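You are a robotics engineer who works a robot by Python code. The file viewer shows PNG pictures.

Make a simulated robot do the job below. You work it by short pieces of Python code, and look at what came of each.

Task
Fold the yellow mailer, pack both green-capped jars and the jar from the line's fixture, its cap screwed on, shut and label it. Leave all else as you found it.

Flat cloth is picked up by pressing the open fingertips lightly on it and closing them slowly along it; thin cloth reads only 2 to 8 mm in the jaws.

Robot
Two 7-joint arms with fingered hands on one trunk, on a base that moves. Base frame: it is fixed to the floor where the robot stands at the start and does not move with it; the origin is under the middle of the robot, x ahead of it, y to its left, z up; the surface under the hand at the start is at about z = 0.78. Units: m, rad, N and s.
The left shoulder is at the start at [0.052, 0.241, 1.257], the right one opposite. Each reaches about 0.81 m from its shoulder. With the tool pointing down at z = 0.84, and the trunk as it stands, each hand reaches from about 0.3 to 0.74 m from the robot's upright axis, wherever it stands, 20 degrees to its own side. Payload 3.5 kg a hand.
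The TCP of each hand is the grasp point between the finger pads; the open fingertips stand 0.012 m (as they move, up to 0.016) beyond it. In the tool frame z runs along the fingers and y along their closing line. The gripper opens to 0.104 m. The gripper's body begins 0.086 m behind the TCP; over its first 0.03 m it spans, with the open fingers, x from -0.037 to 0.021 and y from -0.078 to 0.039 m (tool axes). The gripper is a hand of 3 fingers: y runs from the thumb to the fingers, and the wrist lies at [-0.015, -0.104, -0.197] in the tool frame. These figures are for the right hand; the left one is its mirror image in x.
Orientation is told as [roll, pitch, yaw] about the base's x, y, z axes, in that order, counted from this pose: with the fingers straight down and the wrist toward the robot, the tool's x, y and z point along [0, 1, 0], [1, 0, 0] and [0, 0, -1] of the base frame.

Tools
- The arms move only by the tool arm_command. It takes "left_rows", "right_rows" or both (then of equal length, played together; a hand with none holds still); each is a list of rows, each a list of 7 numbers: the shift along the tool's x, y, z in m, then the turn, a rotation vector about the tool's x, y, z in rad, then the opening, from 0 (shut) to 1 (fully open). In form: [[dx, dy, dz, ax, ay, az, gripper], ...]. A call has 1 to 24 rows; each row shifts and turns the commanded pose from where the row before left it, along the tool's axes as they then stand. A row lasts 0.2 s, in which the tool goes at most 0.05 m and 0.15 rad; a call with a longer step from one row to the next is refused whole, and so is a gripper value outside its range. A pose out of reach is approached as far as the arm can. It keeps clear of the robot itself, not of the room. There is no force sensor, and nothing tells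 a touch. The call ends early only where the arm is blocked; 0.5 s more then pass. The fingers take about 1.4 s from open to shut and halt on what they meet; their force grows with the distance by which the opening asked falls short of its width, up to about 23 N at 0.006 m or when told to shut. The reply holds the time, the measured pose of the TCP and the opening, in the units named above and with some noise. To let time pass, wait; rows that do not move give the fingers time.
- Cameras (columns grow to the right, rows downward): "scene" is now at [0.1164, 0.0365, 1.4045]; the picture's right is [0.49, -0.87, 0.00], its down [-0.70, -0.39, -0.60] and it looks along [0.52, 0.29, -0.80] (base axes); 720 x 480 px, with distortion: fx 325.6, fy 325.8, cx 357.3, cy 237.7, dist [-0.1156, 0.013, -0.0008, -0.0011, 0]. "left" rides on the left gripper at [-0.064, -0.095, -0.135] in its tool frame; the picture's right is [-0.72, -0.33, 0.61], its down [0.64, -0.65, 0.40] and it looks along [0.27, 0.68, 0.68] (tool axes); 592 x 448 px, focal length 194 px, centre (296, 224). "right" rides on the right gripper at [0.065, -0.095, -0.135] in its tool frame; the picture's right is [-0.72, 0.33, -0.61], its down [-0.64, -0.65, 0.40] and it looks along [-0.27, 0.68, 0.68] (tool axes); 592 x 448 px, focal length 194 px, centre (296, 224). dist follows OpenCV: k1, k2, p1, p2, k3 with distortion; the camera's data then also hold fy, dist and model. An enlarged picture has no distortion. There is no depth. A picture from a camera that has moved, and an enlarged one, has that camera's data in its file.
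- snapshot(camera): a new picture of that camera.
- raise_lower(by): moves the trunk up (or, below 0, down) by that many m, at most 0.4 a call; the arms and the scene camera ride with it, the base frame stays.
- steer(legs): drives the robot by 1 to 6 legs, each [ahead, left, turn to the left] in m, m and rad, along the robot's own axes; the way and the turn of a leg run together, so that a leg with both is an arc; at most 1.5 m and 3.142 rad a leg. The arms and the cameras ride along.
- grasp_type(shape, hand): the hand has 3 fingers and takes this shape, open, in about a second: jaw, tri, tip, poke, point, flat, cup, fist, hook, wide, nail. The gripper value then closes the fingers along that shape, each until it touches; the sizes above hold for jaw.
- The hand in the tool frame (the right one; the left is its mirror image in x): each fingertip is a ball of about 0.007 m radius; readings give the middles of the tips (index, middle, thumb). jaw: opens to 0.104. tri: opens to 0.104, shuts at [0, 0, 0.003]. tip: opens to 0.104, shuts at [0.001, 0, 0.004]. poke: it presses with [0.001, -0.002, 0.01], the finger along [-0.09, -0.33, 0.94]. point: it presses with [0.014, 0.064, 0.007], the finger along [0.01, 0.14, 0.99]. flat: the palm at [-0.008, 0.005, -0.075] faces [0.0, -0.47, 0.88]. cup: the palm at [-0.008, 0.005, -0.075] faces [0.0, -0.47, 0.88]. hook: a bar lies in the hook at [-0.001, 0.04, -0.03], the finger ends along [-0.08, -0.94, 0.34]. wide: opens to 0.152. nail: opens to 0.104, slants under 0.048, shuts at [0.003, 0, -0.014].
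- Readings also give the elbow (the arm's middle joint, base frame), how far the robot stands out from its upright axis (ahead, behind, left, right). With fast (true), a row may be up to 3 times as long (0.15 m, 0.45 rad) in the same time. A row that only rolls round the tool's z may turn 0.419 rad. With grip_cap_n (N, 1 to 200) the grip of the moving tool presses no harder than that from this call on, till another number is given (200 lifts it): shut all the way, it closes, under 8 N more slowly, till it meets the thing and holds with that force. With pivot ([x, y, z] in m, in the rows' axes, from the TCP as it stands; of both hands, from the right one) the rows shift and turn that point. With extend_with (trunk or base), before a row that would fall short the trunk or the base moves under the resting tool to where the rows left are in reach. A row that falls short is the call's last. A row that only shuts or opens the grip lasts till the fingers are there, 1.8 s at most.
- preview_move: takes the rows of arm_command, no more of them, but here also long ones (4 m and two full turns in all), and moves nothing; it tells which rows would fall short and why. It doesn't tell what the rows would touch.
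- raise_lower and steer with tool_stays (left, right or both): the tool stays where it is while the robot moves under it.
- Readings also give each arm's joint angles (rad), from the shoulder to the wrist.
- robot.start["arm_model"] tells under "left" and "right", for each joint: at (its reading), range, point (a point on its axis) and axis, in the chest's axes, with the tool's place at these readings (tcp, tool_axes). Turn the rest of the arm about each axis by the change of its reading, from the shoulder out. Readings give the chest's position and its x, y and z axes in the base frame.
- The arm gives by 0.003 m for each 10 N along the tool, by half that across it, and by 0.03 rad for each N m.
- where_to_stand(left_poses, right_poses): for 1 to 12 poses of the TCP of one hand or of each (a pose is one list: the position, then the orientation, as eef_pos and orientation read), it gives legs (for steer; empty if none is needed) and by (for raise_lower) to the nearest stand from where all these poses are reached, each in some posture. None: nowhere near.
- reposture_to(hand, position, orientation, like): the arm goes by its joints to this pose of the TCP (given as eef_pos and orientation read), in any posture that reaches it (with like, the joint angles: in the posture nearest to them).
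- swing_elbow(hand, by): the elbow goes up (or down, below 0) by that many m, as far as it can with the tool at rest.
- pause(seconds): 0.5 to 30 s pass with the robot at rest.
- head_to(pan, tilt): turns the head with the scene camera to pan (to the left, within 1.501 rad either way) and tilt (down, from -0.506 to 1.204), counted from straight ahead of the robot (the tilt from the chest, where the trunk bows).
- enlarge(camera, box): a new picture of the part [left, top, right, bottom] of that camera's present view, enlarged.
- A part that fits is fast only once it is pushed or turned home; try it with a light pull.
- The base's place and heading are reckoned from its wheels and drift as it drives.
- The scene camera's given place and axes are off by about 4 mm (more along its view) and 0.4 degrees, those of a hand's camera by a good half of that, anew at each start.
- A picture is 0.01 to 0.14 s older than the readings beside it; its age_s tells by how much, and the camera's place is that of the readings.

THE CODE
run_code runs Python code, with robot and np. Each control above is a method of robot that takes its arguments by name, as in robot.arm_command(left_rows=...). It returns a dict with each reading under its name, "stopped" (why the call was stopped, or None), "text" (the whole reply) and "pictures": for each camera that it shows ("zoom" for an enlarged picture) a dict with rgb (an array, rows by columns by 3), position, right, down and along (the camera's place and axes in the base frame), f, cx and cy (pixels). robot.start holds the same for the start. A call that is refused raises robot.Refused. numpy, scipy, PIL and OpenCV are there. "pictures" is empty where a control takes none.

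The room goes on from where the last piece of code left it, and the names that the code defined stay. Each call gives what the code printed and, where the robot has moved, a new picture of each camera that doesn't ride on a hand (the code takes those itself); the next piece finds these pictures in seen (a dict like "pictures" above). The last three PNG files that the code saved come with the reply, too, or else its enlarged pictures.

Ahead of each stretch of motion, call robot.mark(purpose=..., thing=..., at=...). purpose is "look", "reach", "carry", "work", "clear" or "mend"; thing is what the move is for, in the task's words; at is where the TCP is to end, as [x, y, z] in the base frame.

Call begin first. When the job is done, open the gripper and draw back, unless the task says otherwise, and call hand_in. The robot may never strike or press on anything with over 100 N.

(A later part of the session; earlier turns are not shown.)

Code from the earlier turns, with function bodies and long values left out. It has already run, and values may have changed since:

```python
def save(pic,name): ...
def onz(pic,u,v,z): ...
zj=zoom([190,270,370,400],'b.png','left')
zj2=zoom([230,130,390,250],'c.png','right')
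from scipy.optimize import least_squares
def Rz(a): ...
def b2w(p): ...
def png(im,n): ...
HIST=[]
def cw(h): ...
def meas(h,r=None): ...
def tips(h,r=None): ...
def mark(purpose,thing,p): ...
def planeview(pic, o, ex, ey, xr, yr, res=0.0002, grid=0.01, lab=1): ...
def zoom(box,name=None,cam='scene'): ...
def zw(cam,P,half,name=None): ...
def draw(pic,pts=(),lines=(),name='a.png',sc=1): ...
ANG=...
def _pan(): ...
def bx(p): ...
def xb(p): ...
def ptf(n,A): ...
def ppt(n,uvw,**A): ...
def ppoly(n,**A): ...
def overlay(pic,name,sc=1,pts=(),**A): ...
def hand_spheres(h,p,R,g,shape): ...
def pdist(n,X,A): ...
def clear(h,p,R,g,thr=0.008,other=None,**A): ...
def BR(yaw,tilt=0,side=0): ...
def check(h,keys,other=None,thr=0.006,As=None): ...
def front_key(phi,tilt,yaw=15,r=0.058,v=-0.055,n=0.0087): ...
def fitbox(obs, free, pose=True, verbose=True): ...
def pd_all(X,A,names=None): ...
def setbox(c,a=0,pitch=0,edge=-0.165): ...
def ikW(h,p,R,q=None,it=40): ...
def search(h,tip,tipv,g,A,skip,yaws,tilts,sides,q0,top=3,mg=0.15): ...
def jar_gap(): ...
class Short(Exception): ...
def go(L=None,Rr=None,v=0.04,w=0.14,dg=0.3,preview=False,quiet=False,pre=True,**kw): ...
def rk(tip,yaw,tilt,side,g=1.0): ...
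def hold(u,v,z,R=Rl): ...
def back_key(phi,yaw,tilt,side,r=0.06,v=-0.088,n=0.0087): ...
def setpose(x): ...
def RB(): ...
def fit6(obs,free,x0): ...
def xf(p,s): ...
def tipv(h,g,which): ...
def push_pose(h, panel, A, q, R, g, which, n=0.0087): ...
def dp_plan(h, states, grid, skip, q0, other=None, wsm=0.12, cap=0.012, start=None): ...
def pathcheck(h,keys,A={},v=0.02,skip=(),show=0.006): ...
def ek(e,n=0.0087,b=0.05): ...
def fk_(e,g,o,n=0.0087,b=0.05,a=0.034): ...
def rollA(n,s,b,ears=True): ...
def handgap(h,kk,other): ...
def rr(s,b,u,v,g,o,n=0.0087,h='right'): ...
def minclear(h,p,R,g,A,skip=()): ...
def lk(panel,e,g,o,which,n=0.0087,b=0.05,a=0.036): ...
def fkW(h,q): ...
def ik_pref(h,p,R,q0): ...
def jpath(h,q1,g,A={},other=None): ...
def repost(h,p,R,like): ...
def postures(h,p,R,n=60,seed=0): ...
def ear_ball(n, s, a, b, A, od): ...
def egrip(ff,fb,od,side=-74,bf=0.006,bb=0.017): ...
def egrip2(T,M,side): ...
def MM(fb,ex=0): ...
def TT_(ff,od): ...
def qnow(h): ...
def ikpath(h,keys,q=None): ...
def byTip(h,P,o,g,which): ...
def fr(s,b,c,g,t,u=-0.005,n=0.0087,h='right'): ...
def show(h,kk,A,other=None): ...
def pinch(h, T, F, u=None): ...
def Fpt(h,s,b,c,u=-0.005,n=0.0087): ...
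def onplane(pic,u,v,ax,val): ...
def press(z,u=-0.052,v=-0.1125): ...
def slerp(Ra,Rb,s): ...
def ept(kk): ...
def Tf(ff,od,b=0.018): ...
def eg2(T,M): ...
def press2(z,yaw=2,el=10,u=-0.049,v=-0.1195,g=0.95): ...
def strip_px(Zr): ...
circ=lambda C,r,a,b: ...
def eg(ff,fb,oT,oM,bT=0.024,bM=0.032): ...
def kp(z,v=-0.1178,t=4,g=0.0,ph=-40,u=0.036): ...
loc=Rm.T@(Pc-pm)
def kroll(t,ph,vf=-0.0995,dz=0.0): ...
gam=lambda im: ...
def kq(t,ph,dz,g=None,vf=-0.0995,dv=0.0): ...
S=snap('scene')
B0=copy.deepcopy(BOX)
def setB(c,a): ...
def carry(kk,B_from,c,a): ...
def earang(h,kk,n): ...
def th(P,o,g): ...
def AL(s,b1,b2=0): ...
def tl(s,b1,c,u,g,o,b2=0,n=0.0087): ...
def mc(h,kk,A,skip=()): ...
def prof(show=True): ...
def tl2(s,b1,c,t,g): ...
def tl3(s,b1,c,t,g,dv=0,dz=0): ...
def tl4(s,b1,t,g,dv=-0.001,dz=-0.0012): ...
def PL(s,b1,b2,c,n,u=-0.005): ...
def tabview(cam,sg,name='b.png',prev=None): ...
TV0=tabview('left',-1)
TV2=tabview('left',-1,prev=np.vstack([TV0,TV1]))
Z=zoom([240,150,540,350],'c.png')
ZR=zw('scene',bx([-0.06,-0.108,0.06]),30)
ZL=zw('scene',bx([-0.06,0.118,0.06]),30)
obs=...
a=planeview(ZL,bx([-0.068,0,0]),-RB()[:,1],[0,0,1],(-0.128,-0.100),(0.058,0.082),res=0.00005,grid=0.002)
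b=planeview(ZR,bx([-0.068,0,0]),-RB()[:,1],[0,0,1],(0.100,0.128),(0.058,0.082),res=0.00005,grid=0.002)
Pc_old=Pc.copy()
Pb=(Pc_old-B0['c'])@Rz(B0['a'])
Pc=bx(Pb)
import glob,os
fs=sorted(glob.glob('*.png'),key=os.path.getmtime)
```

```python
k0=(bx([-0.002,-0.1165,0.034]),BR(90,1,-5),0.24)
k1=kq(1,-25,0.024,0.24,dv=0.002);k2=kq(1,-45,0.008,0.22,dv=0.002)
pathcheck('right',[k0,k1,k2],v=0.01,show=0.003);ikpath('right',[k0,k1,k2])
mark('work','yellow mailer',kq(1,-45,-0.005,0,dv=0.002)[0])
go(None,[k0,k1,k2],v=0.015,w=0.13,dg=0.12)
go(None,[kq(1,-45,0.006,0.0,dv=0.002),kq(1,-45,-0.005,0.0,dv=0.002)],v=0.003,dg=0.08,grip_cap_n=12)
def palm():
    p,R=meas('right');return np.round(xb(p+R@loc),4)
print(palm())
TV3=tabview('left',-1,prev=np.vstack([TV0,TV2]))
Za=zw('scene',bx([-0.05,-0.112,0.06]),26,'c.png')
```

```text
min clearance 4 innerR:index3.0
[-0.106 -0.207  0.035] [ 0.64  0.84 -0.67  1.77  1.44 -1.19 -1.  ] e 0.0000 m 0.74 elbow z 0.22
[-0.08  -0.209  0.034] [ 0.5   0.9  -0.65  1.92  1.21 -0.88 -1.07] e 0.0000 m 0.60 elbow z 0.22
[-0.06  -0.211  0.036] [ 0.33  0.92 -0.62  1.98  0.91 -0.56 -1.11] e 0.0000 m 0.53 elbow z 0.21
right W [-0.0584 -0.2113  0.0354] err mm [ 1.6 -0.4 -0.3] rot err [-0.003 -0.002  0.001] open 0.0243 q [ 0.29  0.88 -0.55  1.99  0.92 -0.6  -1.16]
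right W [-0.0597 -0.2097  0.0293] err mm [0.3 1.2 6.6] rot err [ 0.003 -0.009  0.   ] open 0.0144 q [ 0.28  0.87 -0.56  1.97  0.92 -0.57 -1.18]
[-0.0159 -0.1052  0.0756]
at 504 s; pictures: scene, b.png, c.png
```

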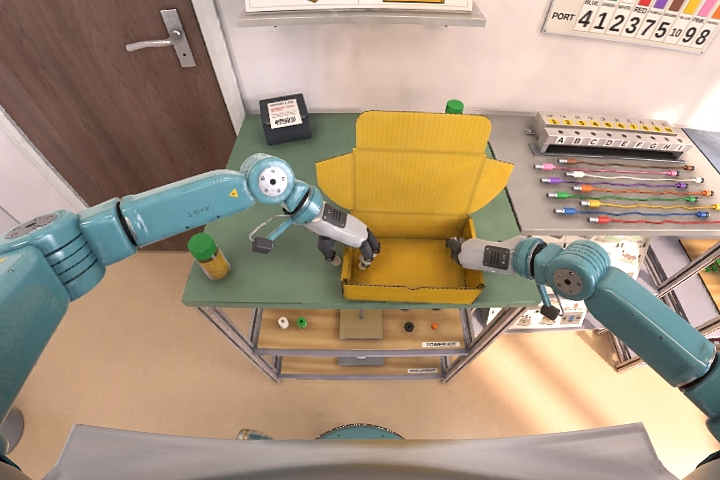

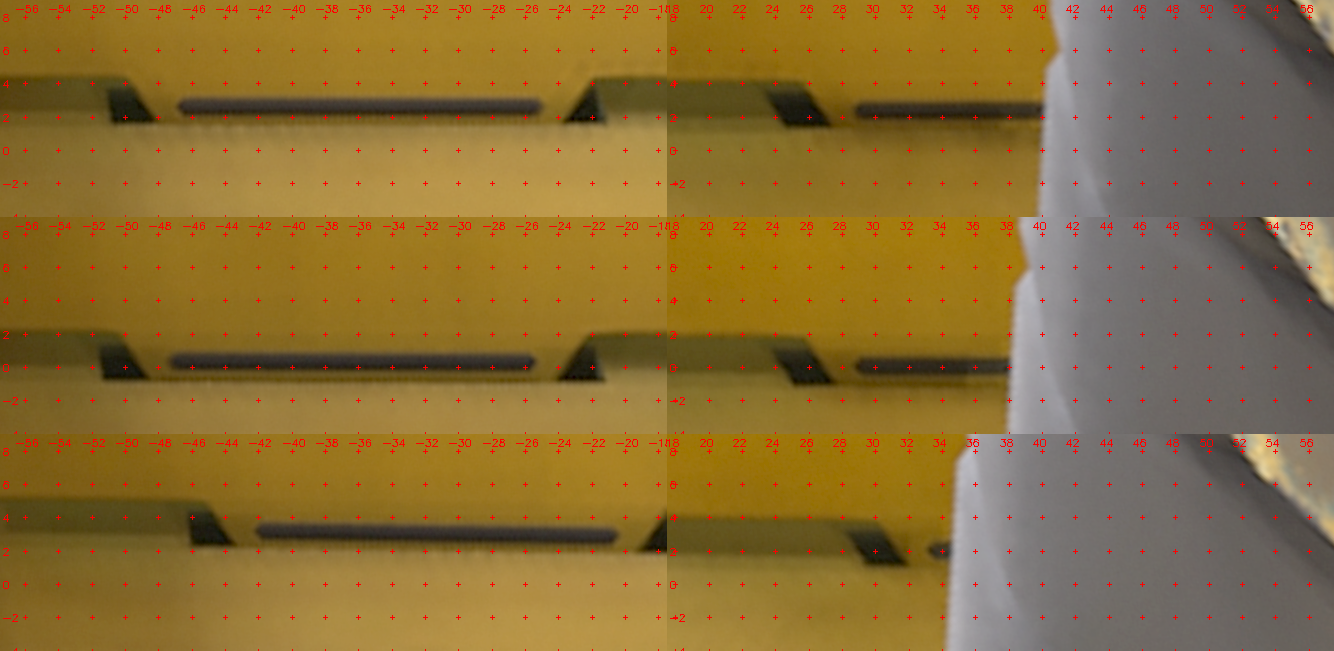

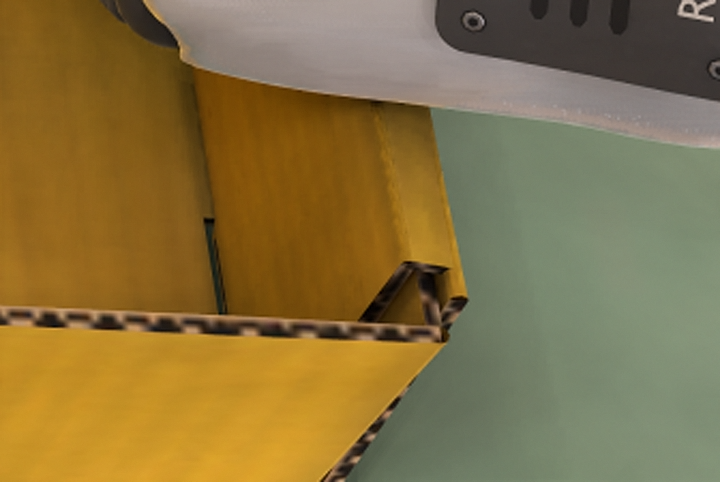

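```python
go(None,[kq(1,-45,-0.0135,0.0,dv=0.002)],v=0.003)
print(palm())
TV4=tabview('left',-1,prev=np.vstack([TV0,TV3]))
Za=zw('scene',bx([-0.05,-0.112,0.06]),26,'c.png')
```

```text
right W [-0.0595 -0.2091  0.0251] err mm [ 0.5  1.8 10.9] rot err [ 0.005 -0.001 -0.004] open 0.0137 q [ 0.28  0.86 -0.56  1.96  0.93 -0.57 -1.18]
[-0.0153 -0.1044  0.0719]
at 505 s; pictures: scene, b.png, c.png
```

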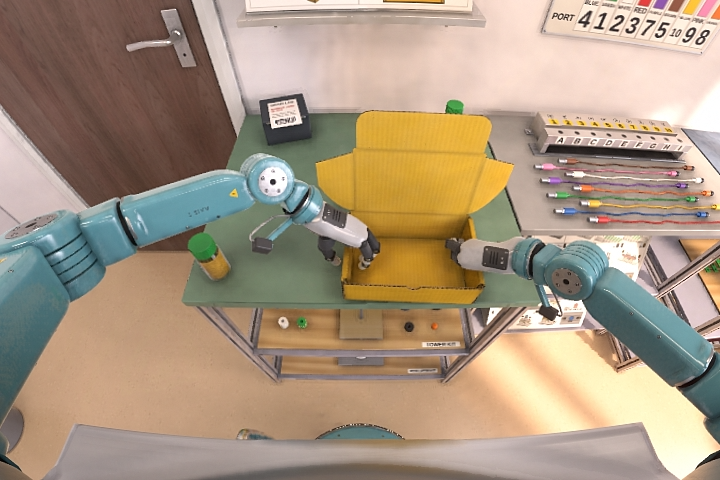

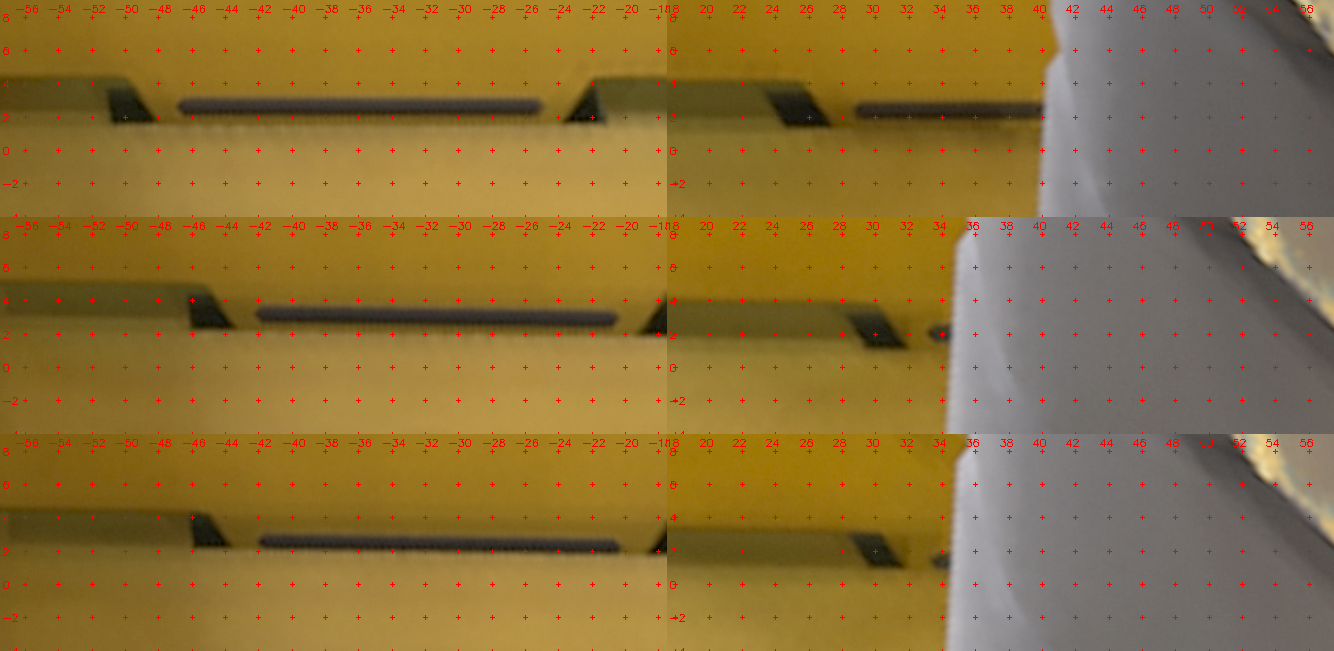

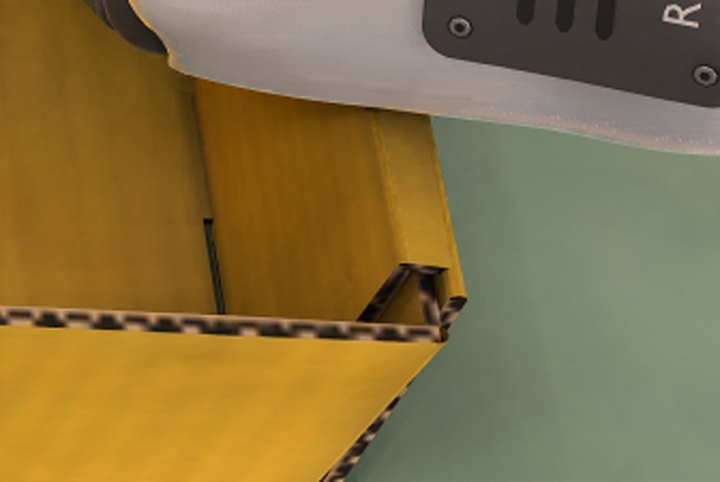

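```python
go(None,[kq(1,-45,-0.018,0.0,dv=0.002)],v=0.003)
print(palm())
TV5=tabview('left',-1,prev=np.vstack([TV0,TV4]))
Za=zw('scene',bx([-0.05,-0.112,0.06]),26,'c.png')
```

```text
right W [-0.0599 -0.2107  0.0245] err mm [ 0.1  0.2 14.8] rot err [ 0.007  0.007 -0.004] open 0.013 q [ 0.29  0.86 -0.57  1.95  0.94 -0.57 -1.18]
[-0.0152 -0.1061  0.0718]
at 506 s; pictures: scene, b.png, c.png
```

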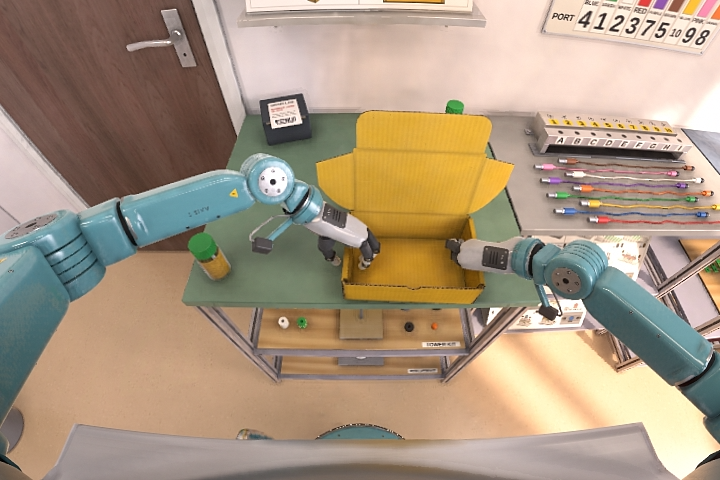

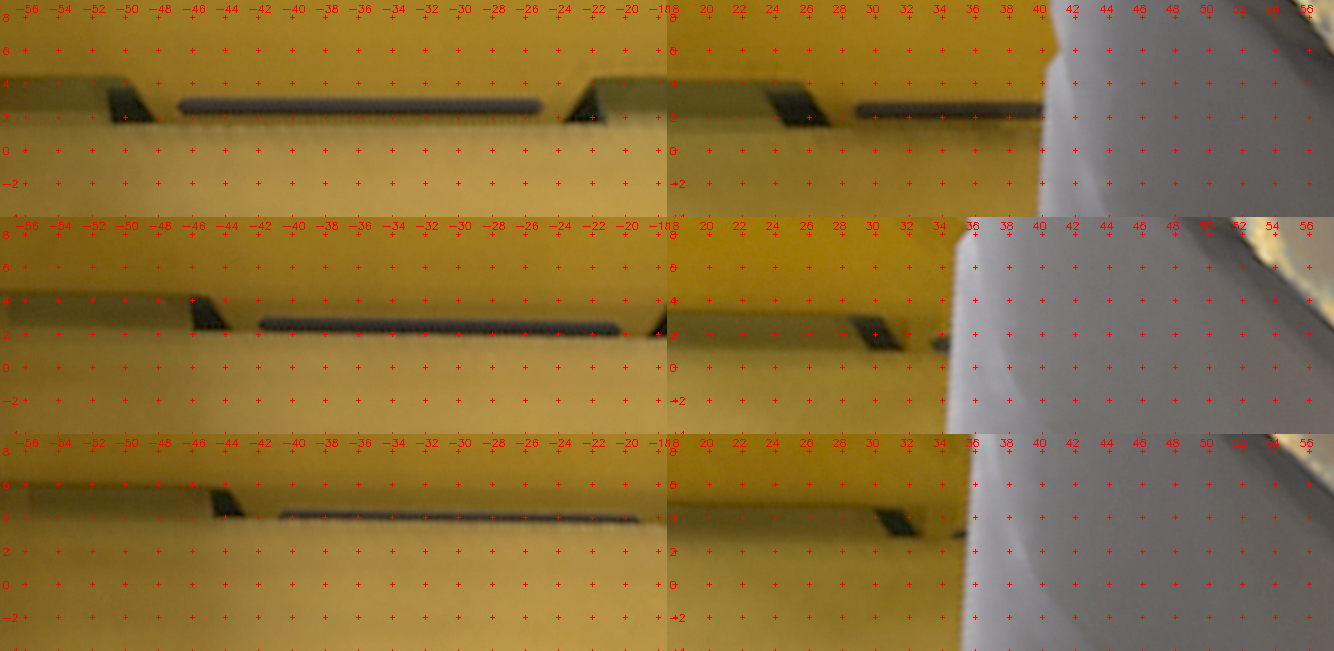

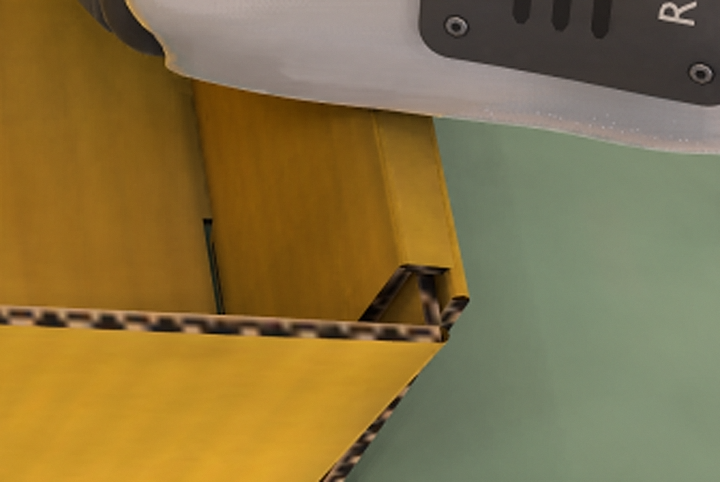

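```python
mark('clear','yellow mailer',kq(1,-45,0.012,0.3,dv=0.002)[0])
go(None,[kq(1,-45,-0.016,0.25,dv=0.002),kq(1,-45,0.012,0.3,dv=0.002)],v=0.007,dg=0.09,grip_cap_n=200)
print(palm())
TV6=tabview('left',-1,prev=np.vstack([TV0,TV5]))
Za=zw('scene',bx([-0.05,-0.112,0.06]),26,'c.png')
```

```text
right W [-0.0597 -0.2116  0.0397] err mm [ 0.3 -0.8 -0. ] rot err [-0.002 -0.003  0.001] open 0.0318 q [ 0.29  0.88 -0.55  2.    0.91 -0.61 -1.14]
[-0.0155 -0.107   0.0862]
at 509 s; pictures: scene, b.png, c.png
```

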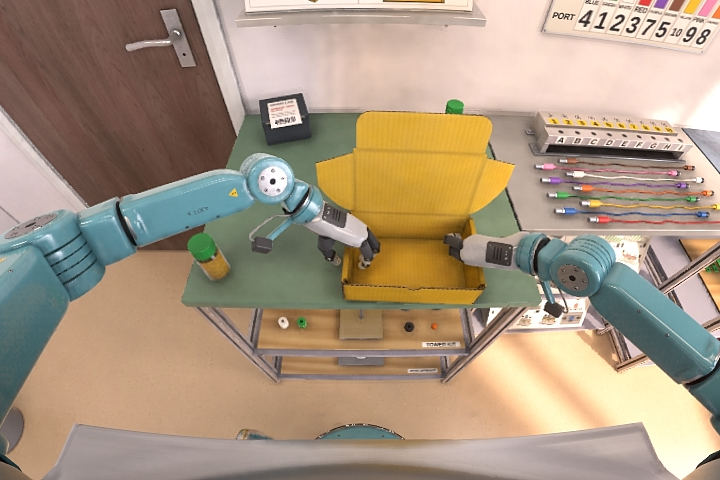

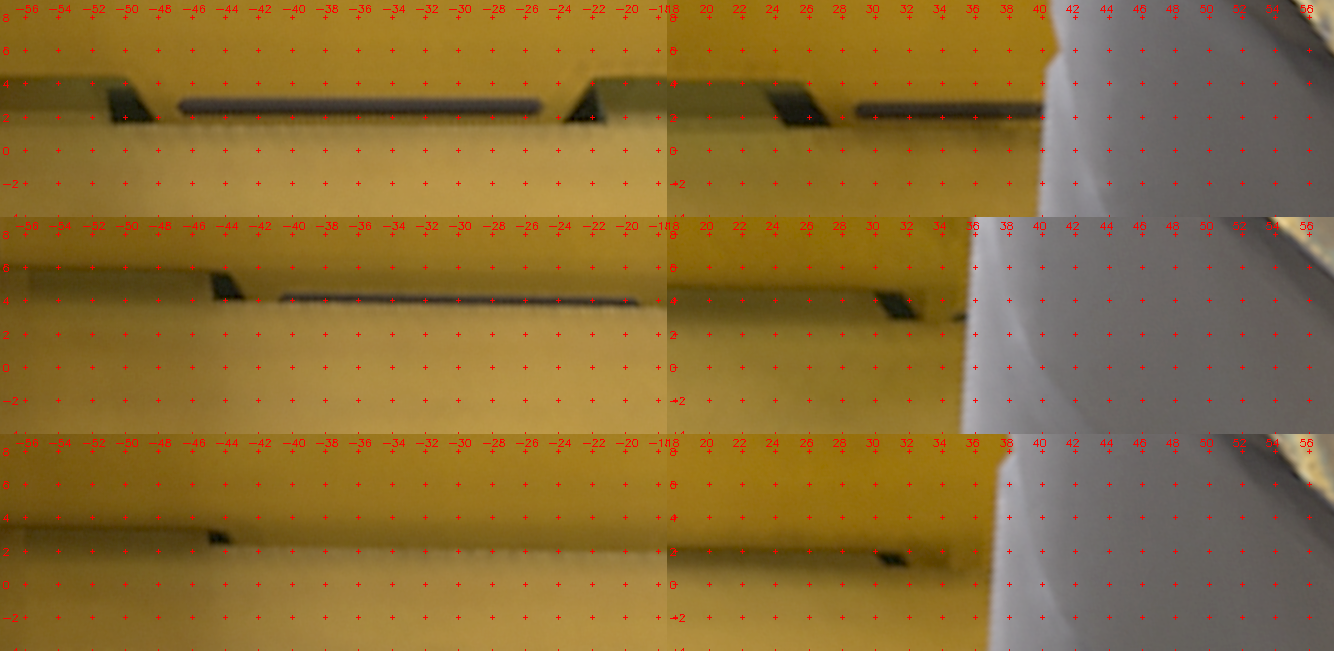

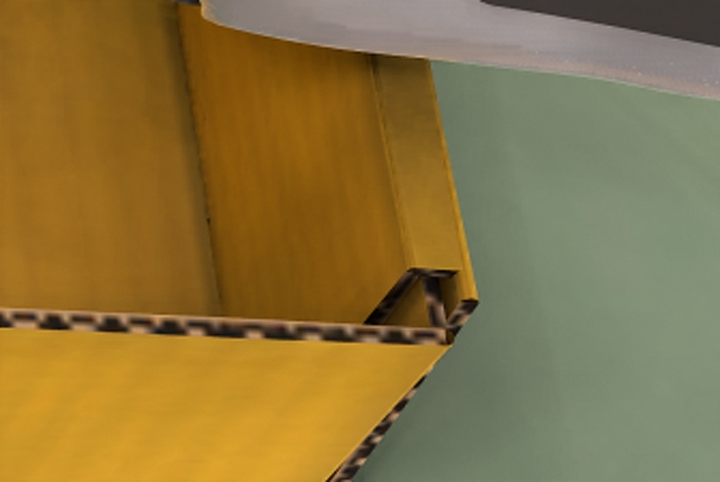

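```python
Z=zoom([240,150,540,350],'c.png')
ZR=zw('scene',bx([-0.06,-0.108,0.05]),34);ZL=zw('scene',bx([-0.06,0.118,0.05]),34)
png(np.hstack([ZL['rgb'],ZR['rgb']]).astype(np.uint8),'a.png')
TL0=tabview('right',1)
```

```text
at 509 s; pictures: c.png, a.png, b.png
```

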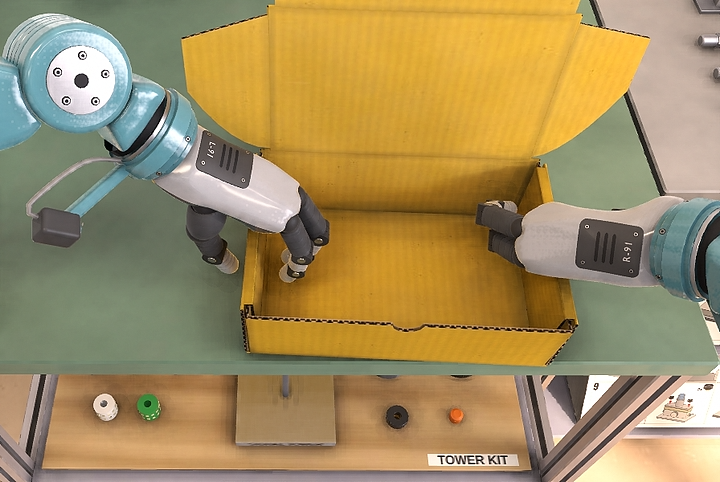

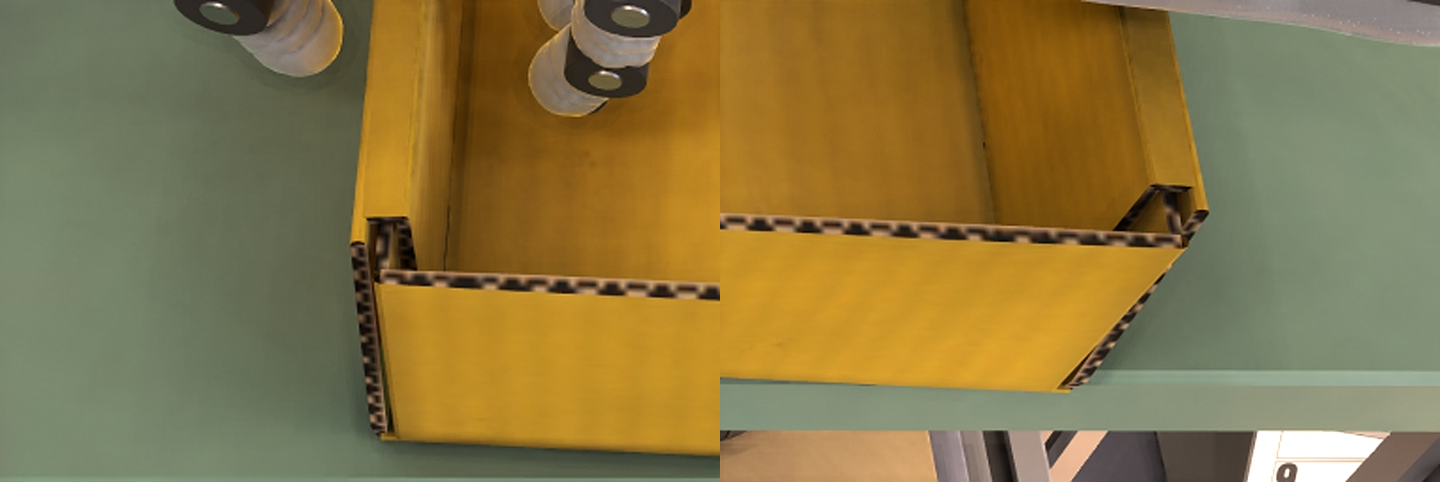

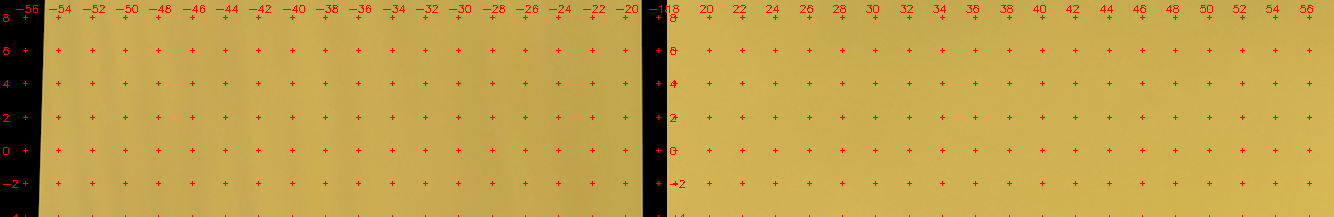

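```python
obs=[(ZR,1066-720,389,'base',(-0.0725,-0.118)),(ZR,1182-720,242,'front',(-0.144,-0.115)),(ZL,381,276,'front',(-0.144,0.115)),(ZR,1201-720,213,'sideR',(-0.073,-0.191)),(ZL,357,246,'sideL',(-0.073,0.191)),(ZL,380,436,'base',(-0.0725,0.118)),(Z,269,6,'lid',(0.2835,0.107)),(Z,582,14,'lid',(0.2835,-0.107)),(Z,542,161,'back',(0.1445,-0.115))]
fitbox(obs,['sideL','sideR','front','back','lid'])
ANG.update(stripR=88,innerR=90)
Pc=bx(Pb)
def mirr(kk):
    M=np.diag([1,-1,1.]);Mt=np.diag([-1,1,1.]);return (bx(M@xb(kk[0])),RB()@M@RB().T@kk[1]@Mt,kk[2])
def kqL(*a,**k_): return mirr(kq(*a,**k_))
print(np.round(xb(cw('left')[0]),4),np.round(xb(tips('left')),4))
Lk=[kqL(1,-12,0.030,0.26,dv=0.002),kqL(1,-28,0.021,0.24,dv=0.002),kqL(1,-45,0.008,0.22,dv=0.002)]
pathcheck('left',Lk,v=0.01,show=0.003);ikpath('left',Lk+[kqL(1,-45,-0.018,0.0,dv=0.002)])
Rk=[(bx([0.025,-0.116,0.068]),BR(89,3,-32),0.36),(bx([0.005,-0.118,0.11]),BR(84,8,-18),0.42),(bx([-0.01,-0.125,0.135]),BR(75,12,-8),0.5)]
pathcheck('right',Rk,v=0.01);ikpath('right',Rk)
print([round(handgap('left',a_,b_)*1000) for a_,b_ in zip(Lk,Rk)])
overlay(Z,'a.png',1.5)
```

```text
c [-0.0906 -0.0925  0.0012] a -3.0 deg {'sideL': np.float64(89.2), 'sideR': np.float64(89.6), 'front': np.float64(84.7), 'back': np.float64(86.2), 'lid': np.float64(-2.9)} res mm [0.8 0.2 0.1 0.1 0.7 0.6 0.4 0.8 1.5]
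[-0.0086  0.1091  0.034 ] [[-0.0152  0.0873  0.0318]
 [ 0.001   0.0862  0.0319]
 [-0.008   0.1353  0.03  ]]
min clearance 4 innerL:index3.0
[-0.076  0.023  0.033] [ 1.16  0.52 -1.39  1.65 -1.84  0.84  2.46] e 0.0000 m 0.55 elbow z 0.26
[-0.057  0.022  0.033] [ 0.9   0.51 -1.15  1.77 -2.25  0.85  2.42] e 0.0000 m 0.58 elbow z 0.21
[-0.041  0.021  0.036] [ 0.55  0.4  -0.83  1.83 -2.58  0.81  2.14] e 0.0000 m 0.29 elbow z 0.15
[-0.041  0.021  0.01 ] [ 0.44  0.3  -0.7   1.76 -2.56  0.81  1.94] e 0.0000 m 0.30 elbow z 0.13
min clearance 9 innerR:index3.0
[-0.072 -0.21   0.069] [ 0.48  0.95 -0.59  2.    1.23 -0.82 -1.11] e 0.0000 m 0.51 elbow z 0.23
[-0.092 -0.211  0.111] [ 0.58  1.   -0.55  2.01  1.47 -1.   -0.96] e 0.0000 m 0.50 elbow z 0.25
[-0.107 -0.217  0.136] [ 0.56  1.06 -0.48  2.04  1.58 -1.   -0.76] e 0.0000 m 0.47 elbow z 0.27
[133, 148, 164]
at 509 s; pictures: a.png
```

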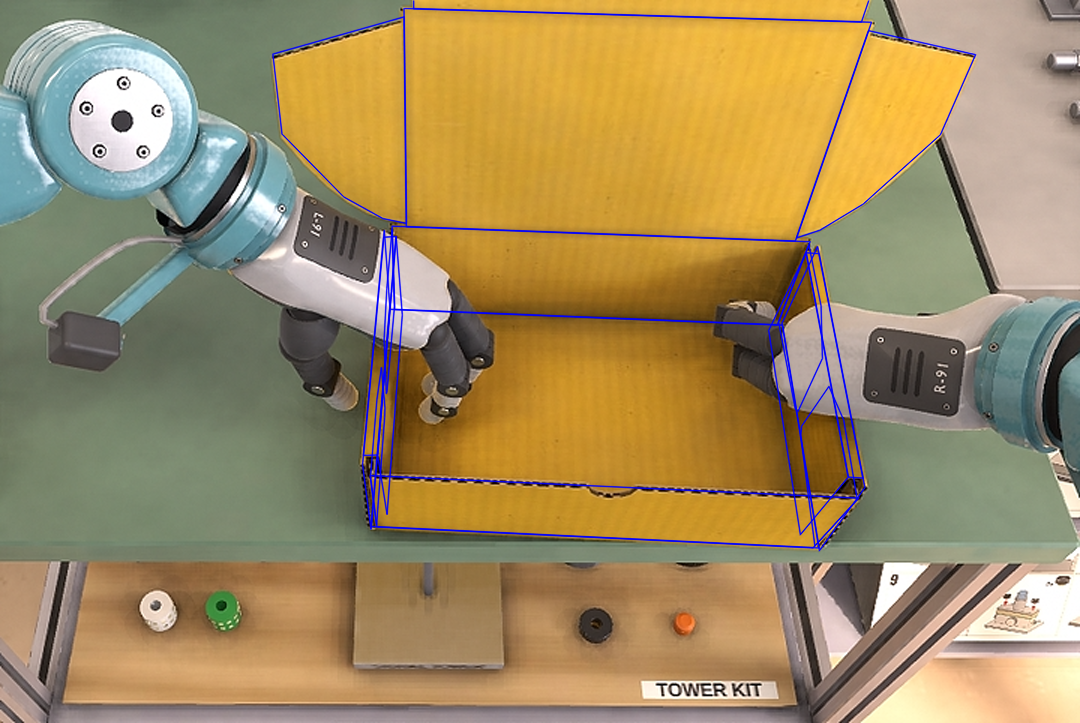

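```python
Lk=[kqL(1,-12,0.030,0.26,dv=0.004),kqL(1,-28,0.021,0.24,dv=0.004),kqL(1,-45,0.008,0.22,dv=0.004)]
mark('work','yellow mailer',kqL(1,-45,-0.013,0,dv=0.004)[0])
go(Lk,Rk,v=0.022,w=0.13,dg=0.12)
TL0=tabview('right',1)
go([kqL(1,-45,0.006,0.0,dv=0.004),kqL(1,-45,-0.012,0.0,dv=0.004)],None,v=0.004,dg=0.08,grip_cap_n=12)
def palmL():
    p,R=meas('left');return np.round(xb(p+R@(loc*[-1,1,1])),4)
print(palmL(),np.round(xb(tips('left')),4))
TL1=tabview('right',1,prev=TL0)
Za=zw('scene',bx([-0.05,0.112,0.06]),26,'c.png')
```

```text
left W [-0.0432  0.0203  0.0364] err mm [-2.5  0.9  0.7] rot err [ 0.     0.001 -0.   ] open 0.0215 q [ 0.87  0.56 -1.26  1.83 -2.69  0.64  2.61]
right W [-0.1078 -0.2167  0.1365] err mm [-0.6  0.1  0.3] rot err [ 0.005  0.    -0.001] open 0.0504 q [ 0.52  1.03 -0.42  2.04  1.56 -1.04 -0.76]
left W [-0.0423  0.0196  0.0253] err mm [-1.6  0.3  9.6] rot err [-0.01   0.004  0.002] open 0.0143 q [ 0.78  0.53 -1.16  1.8  -2.65  0.64  2.48]
[-0.0171  0.1048  0.0724] [[0.0399 0.1044 0.0192]
 [0.0515 0.1038 0.0306]
 [0.045  0.1255 0.0247]]
at 514 s; pictures: scene, b.png, c.png
```

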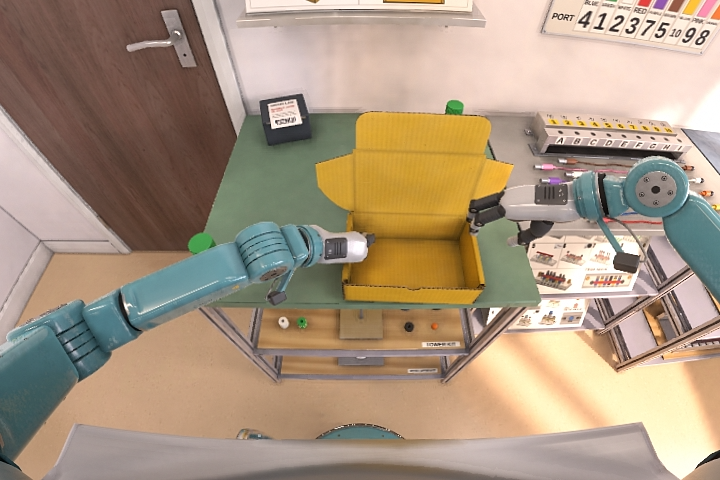

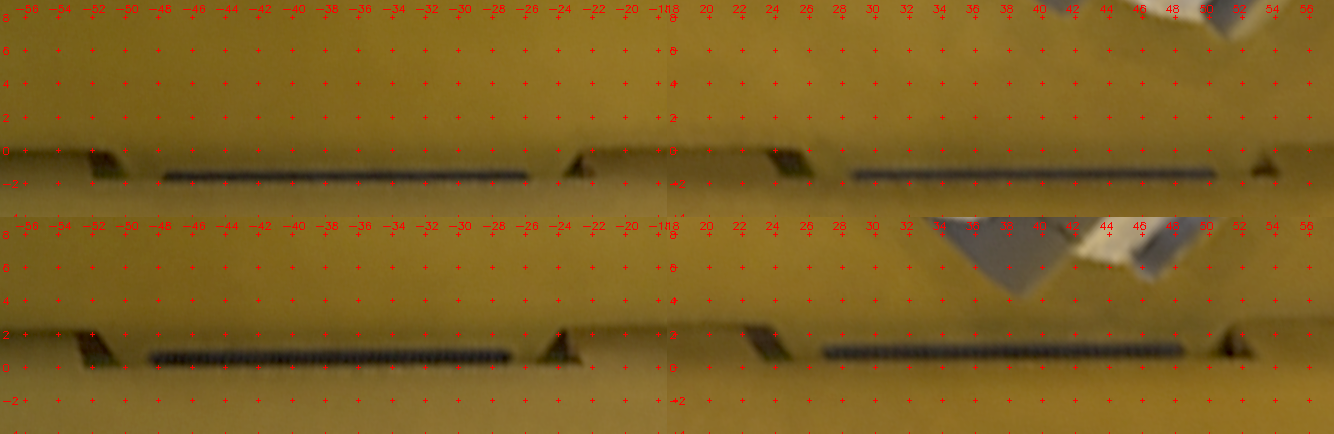

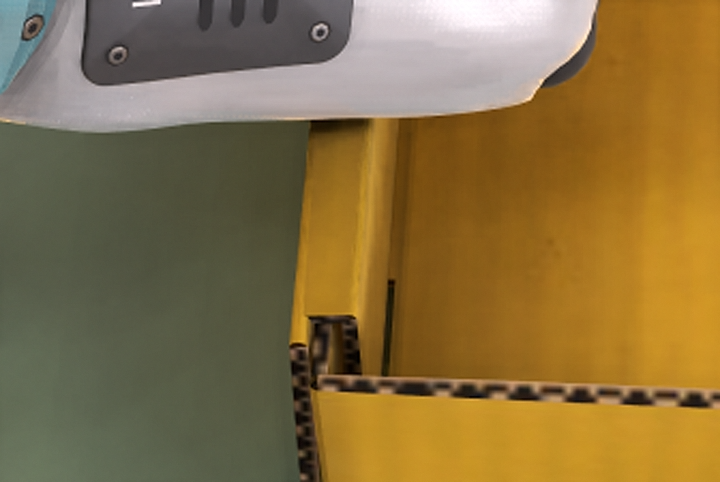

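```python
go([kqL(1,-45,-0.0175,0.0,dv=0.004)],None,v=0.003)
print(palmL())
TL2=tabview('right',1,prev=np.vstack([TL0,TL1]))
mark('clear','yellow mailer',kqL(1,-45,0.012,0.3,dv=0.004)[0])
go([kqL(1,-45,-0.016,0.25,dv=0.004),kqL(1,-45,0.012,0.3,dv=0.004)],None,v=0.007,dg=0.09,grip_cap_n=200)
TL3=tabview('right',1,prev=np.vstack([TL0,TL1,TL2]))
Za=zw('scene',bx([-0.05,0.112,0.06]),26,'c.png')
```

```text
left W [-0.0424  0.019   0.0239] err mm [-1.7 -0.3 13.7] rot err [-0.012  0.015 -0.002] open 0.0133 q [ 0.74  0.51 -1.11  1.79 -2.62  0.66  2.42]
[-0.0167  0.1045  0.0716]
left W [-0.0427  0.0193  0.0403] err mm [-2.1 -0.1  0.6] rot err [ 0.    -0.003 -0.001] open 0.0295 q [ 0.74  0.52 -1.08  1.84 -2.63  0.71  2.41]
at 517 s; pictures: scene, b.png, c.png
```

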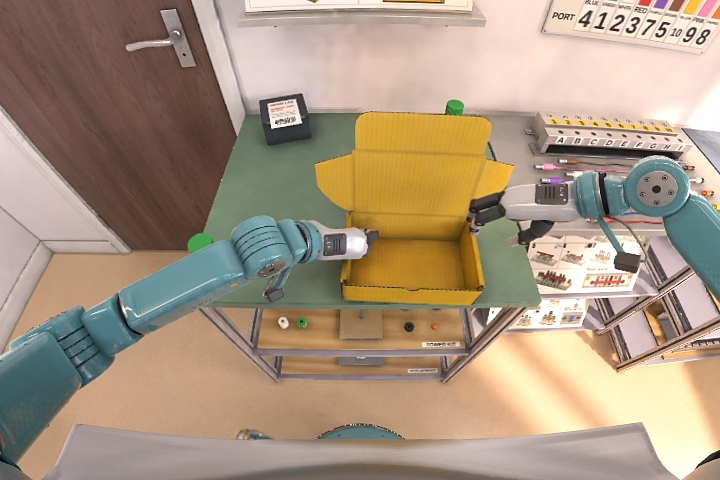

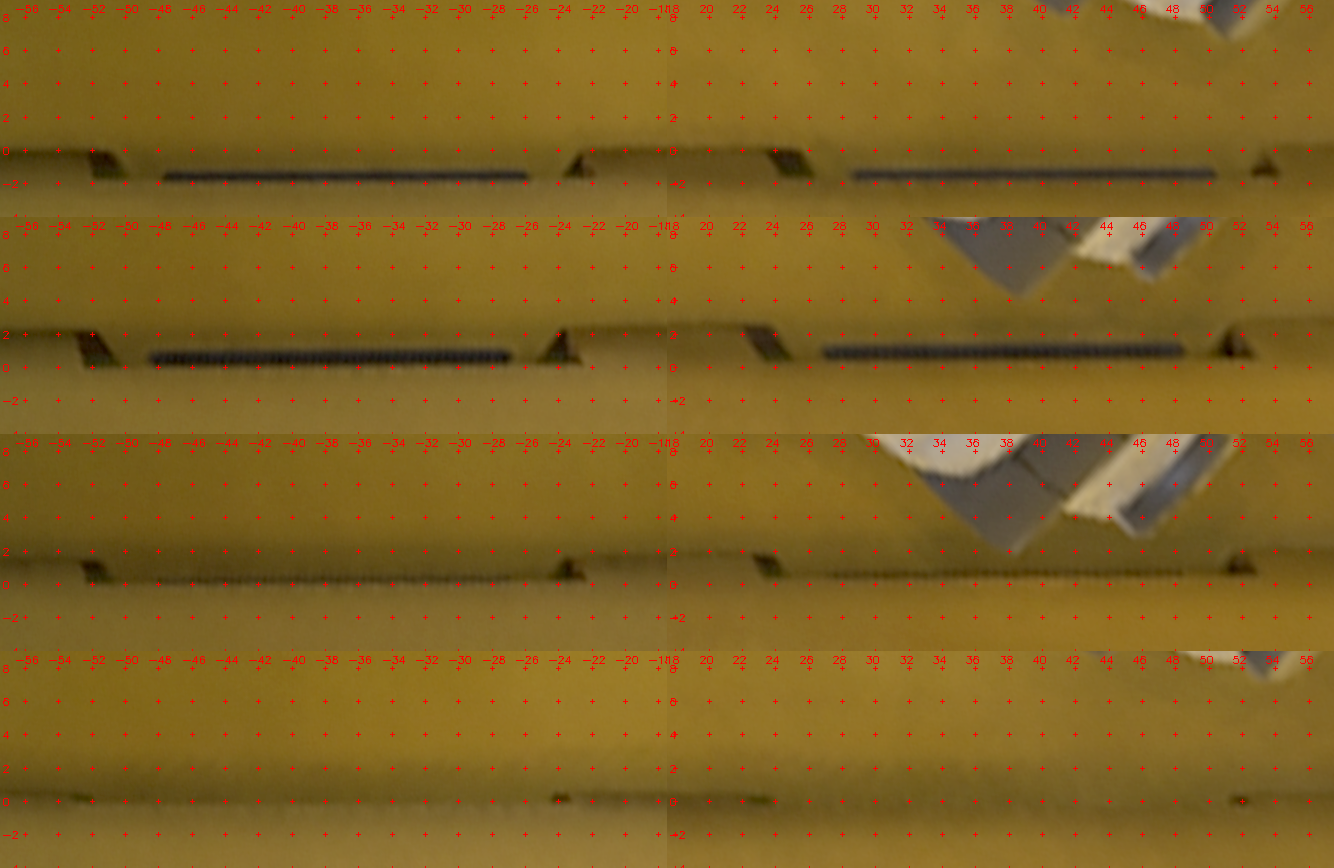

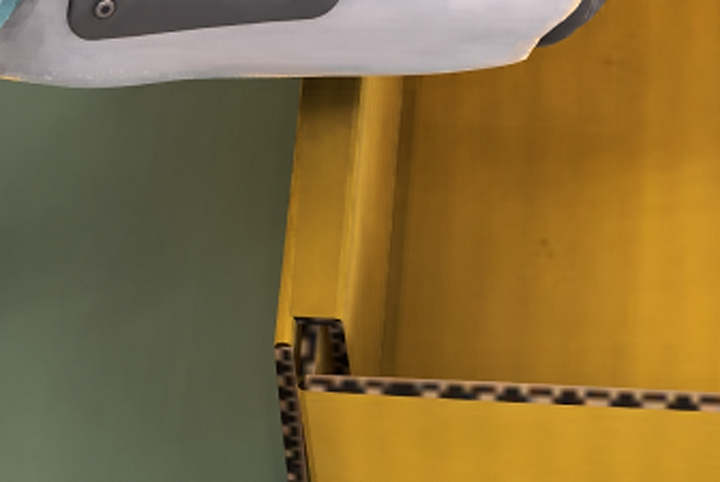

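```python
ANG.update(stripL=90,innerL=89)
save(zj,'a.png');save(zj2,'b.png')
Zj=zw('scene',[0.32,-0.24,0.06],24,'c.png')
print(b2w(zj['position']),b2w(zj2['position']),b2w(Zj['position']))
```

```text
[-0.2929  0.0391  0.2822] [-0.1227 -0.1374  0.3563] [-0.4096  0.0001  0.5529]
at 517 s; pictures: a.png, b.png, c.png
```

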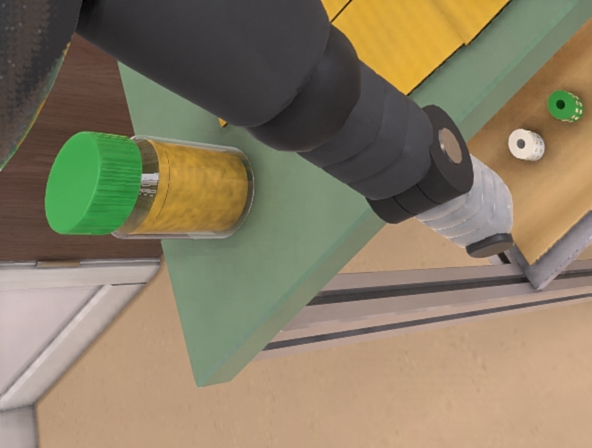

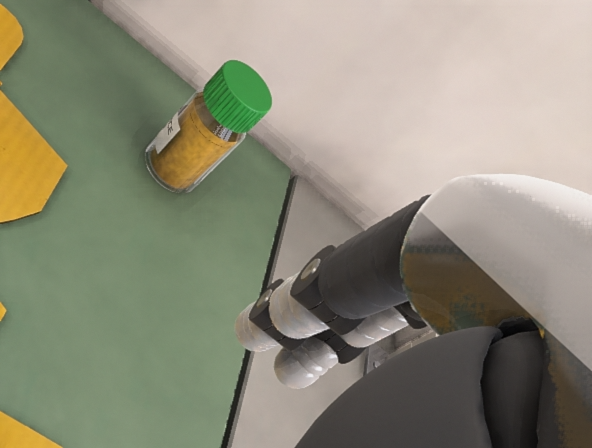

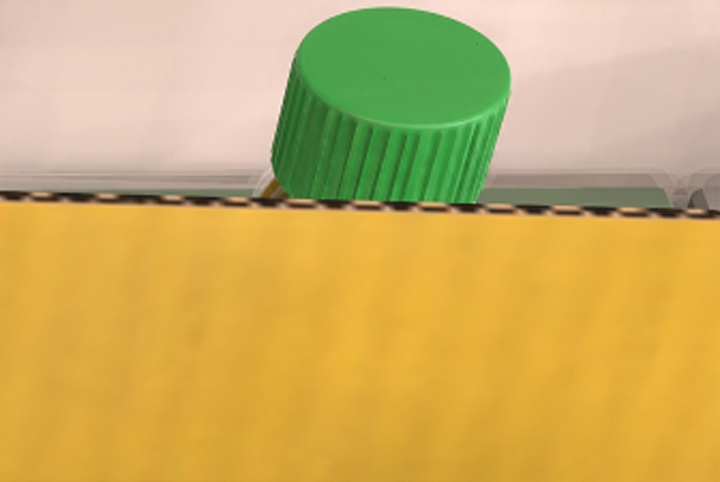

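```python
def circ(c,r,z,n=48): a=np.linspace(0,2*np.pi,n+1);return np.c_[c[0]+r*np.cos(a),c[1]+r*np.sin(a),np.full(n+1,z)]
def onzW(pic,u,v,z): return b2w(onz(pic,u,v,z+0.78))
def fitcirc(obs,x0,fixz=None):
    def f(x):
        z=x[3] if fixz is None else fixz
        return [(np.linalg.norm(onzW(p,u,v,z)[:2]-x[:2])-x[2])*1000 for p,u,v in obs]
    s=least_squares(f,x0 if fixz is None else x0[:3],x_scale=0.01);print(np.round(s.x,4),np.round(s.fun,1));return s.x
capR=[(Zj,*p) for p in[(297,60),(330,20),(385,7),(450,19),(497,48),(511,82),(490,113),(430,128),(360,116),(312,90)]]+[(zj2,*p) for p in[(220,70),(232,60),(250,65),(268,85),(272,103),(260,112),(238,103),(223,86)]]
cR=fitcirc(capR,[0.32,-0.24,0.022,0.1])
bR=fitcirc([(zj2,*p) for p in[(145,155),(149,172),(165,188),(183,194),(195,187)]],[0.32,-0.24,0.022],fixz=0.002)
bL=fitcirc([(zj,*p) for p in[(235,146),(249,160),(255,188),(250,215),(232,235)]],[-0.098,0.279,0.022],fixz=0.002)
cL=fitcirc([(zj,*p) for p in[(45,198),(52,160),(68,138),(86,132),(104,144),(109,170),(98,205),(78,229),(60,232),(48,220)]],[-0.098,0.279,0.022],fixz=cR[3])
draw(zj,[],[circ(cL,cL[2],cR[3]),circ(cL,0.0235,0.001),circ(cL,0.0235,0.07),circ(cL,cL[2],cR[3]-0.022)],'a.png',1.5)
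draw(zj2,[],[circ(cR,cR[2],cR[3]),circ(cR,0.0235,0.001),circ(cR,0.0235,0.07),circ(cR,cR[2],cR[3]-0.022)],'b.png',1.5)
draw(S,[],[circ(cL,cL[2],cR[3]),circ(cL,0.0235,0.001)],'c.png',1.5)
```

```text
[ 0.2902 -0.2298  0.021   0.1172] [-1.2  0.9  2.8  2.5  1.6  0.2 -1.3 -3.3 -4.3 -2.7  2.6 -2.1 -1.6 -2.  -2.3 -0.   4.4  5.7]
[ 0.3192 -0.2363  0.0235] [-0.3  0.5 -0.2 -0.2  0.2]
[-0.0988  0.2775  0.0234] [ 0.4 -0.6 -0.1  0.7 -0.4]
[-0.1195  0.2512  0.021 ] [ 0.6  2.3 -0.1 -2.7 -0.5  2.2  1.1 -0.9 -1.7 -0.4]
at 517 s; pictures: a.png, b.png, c.png
```

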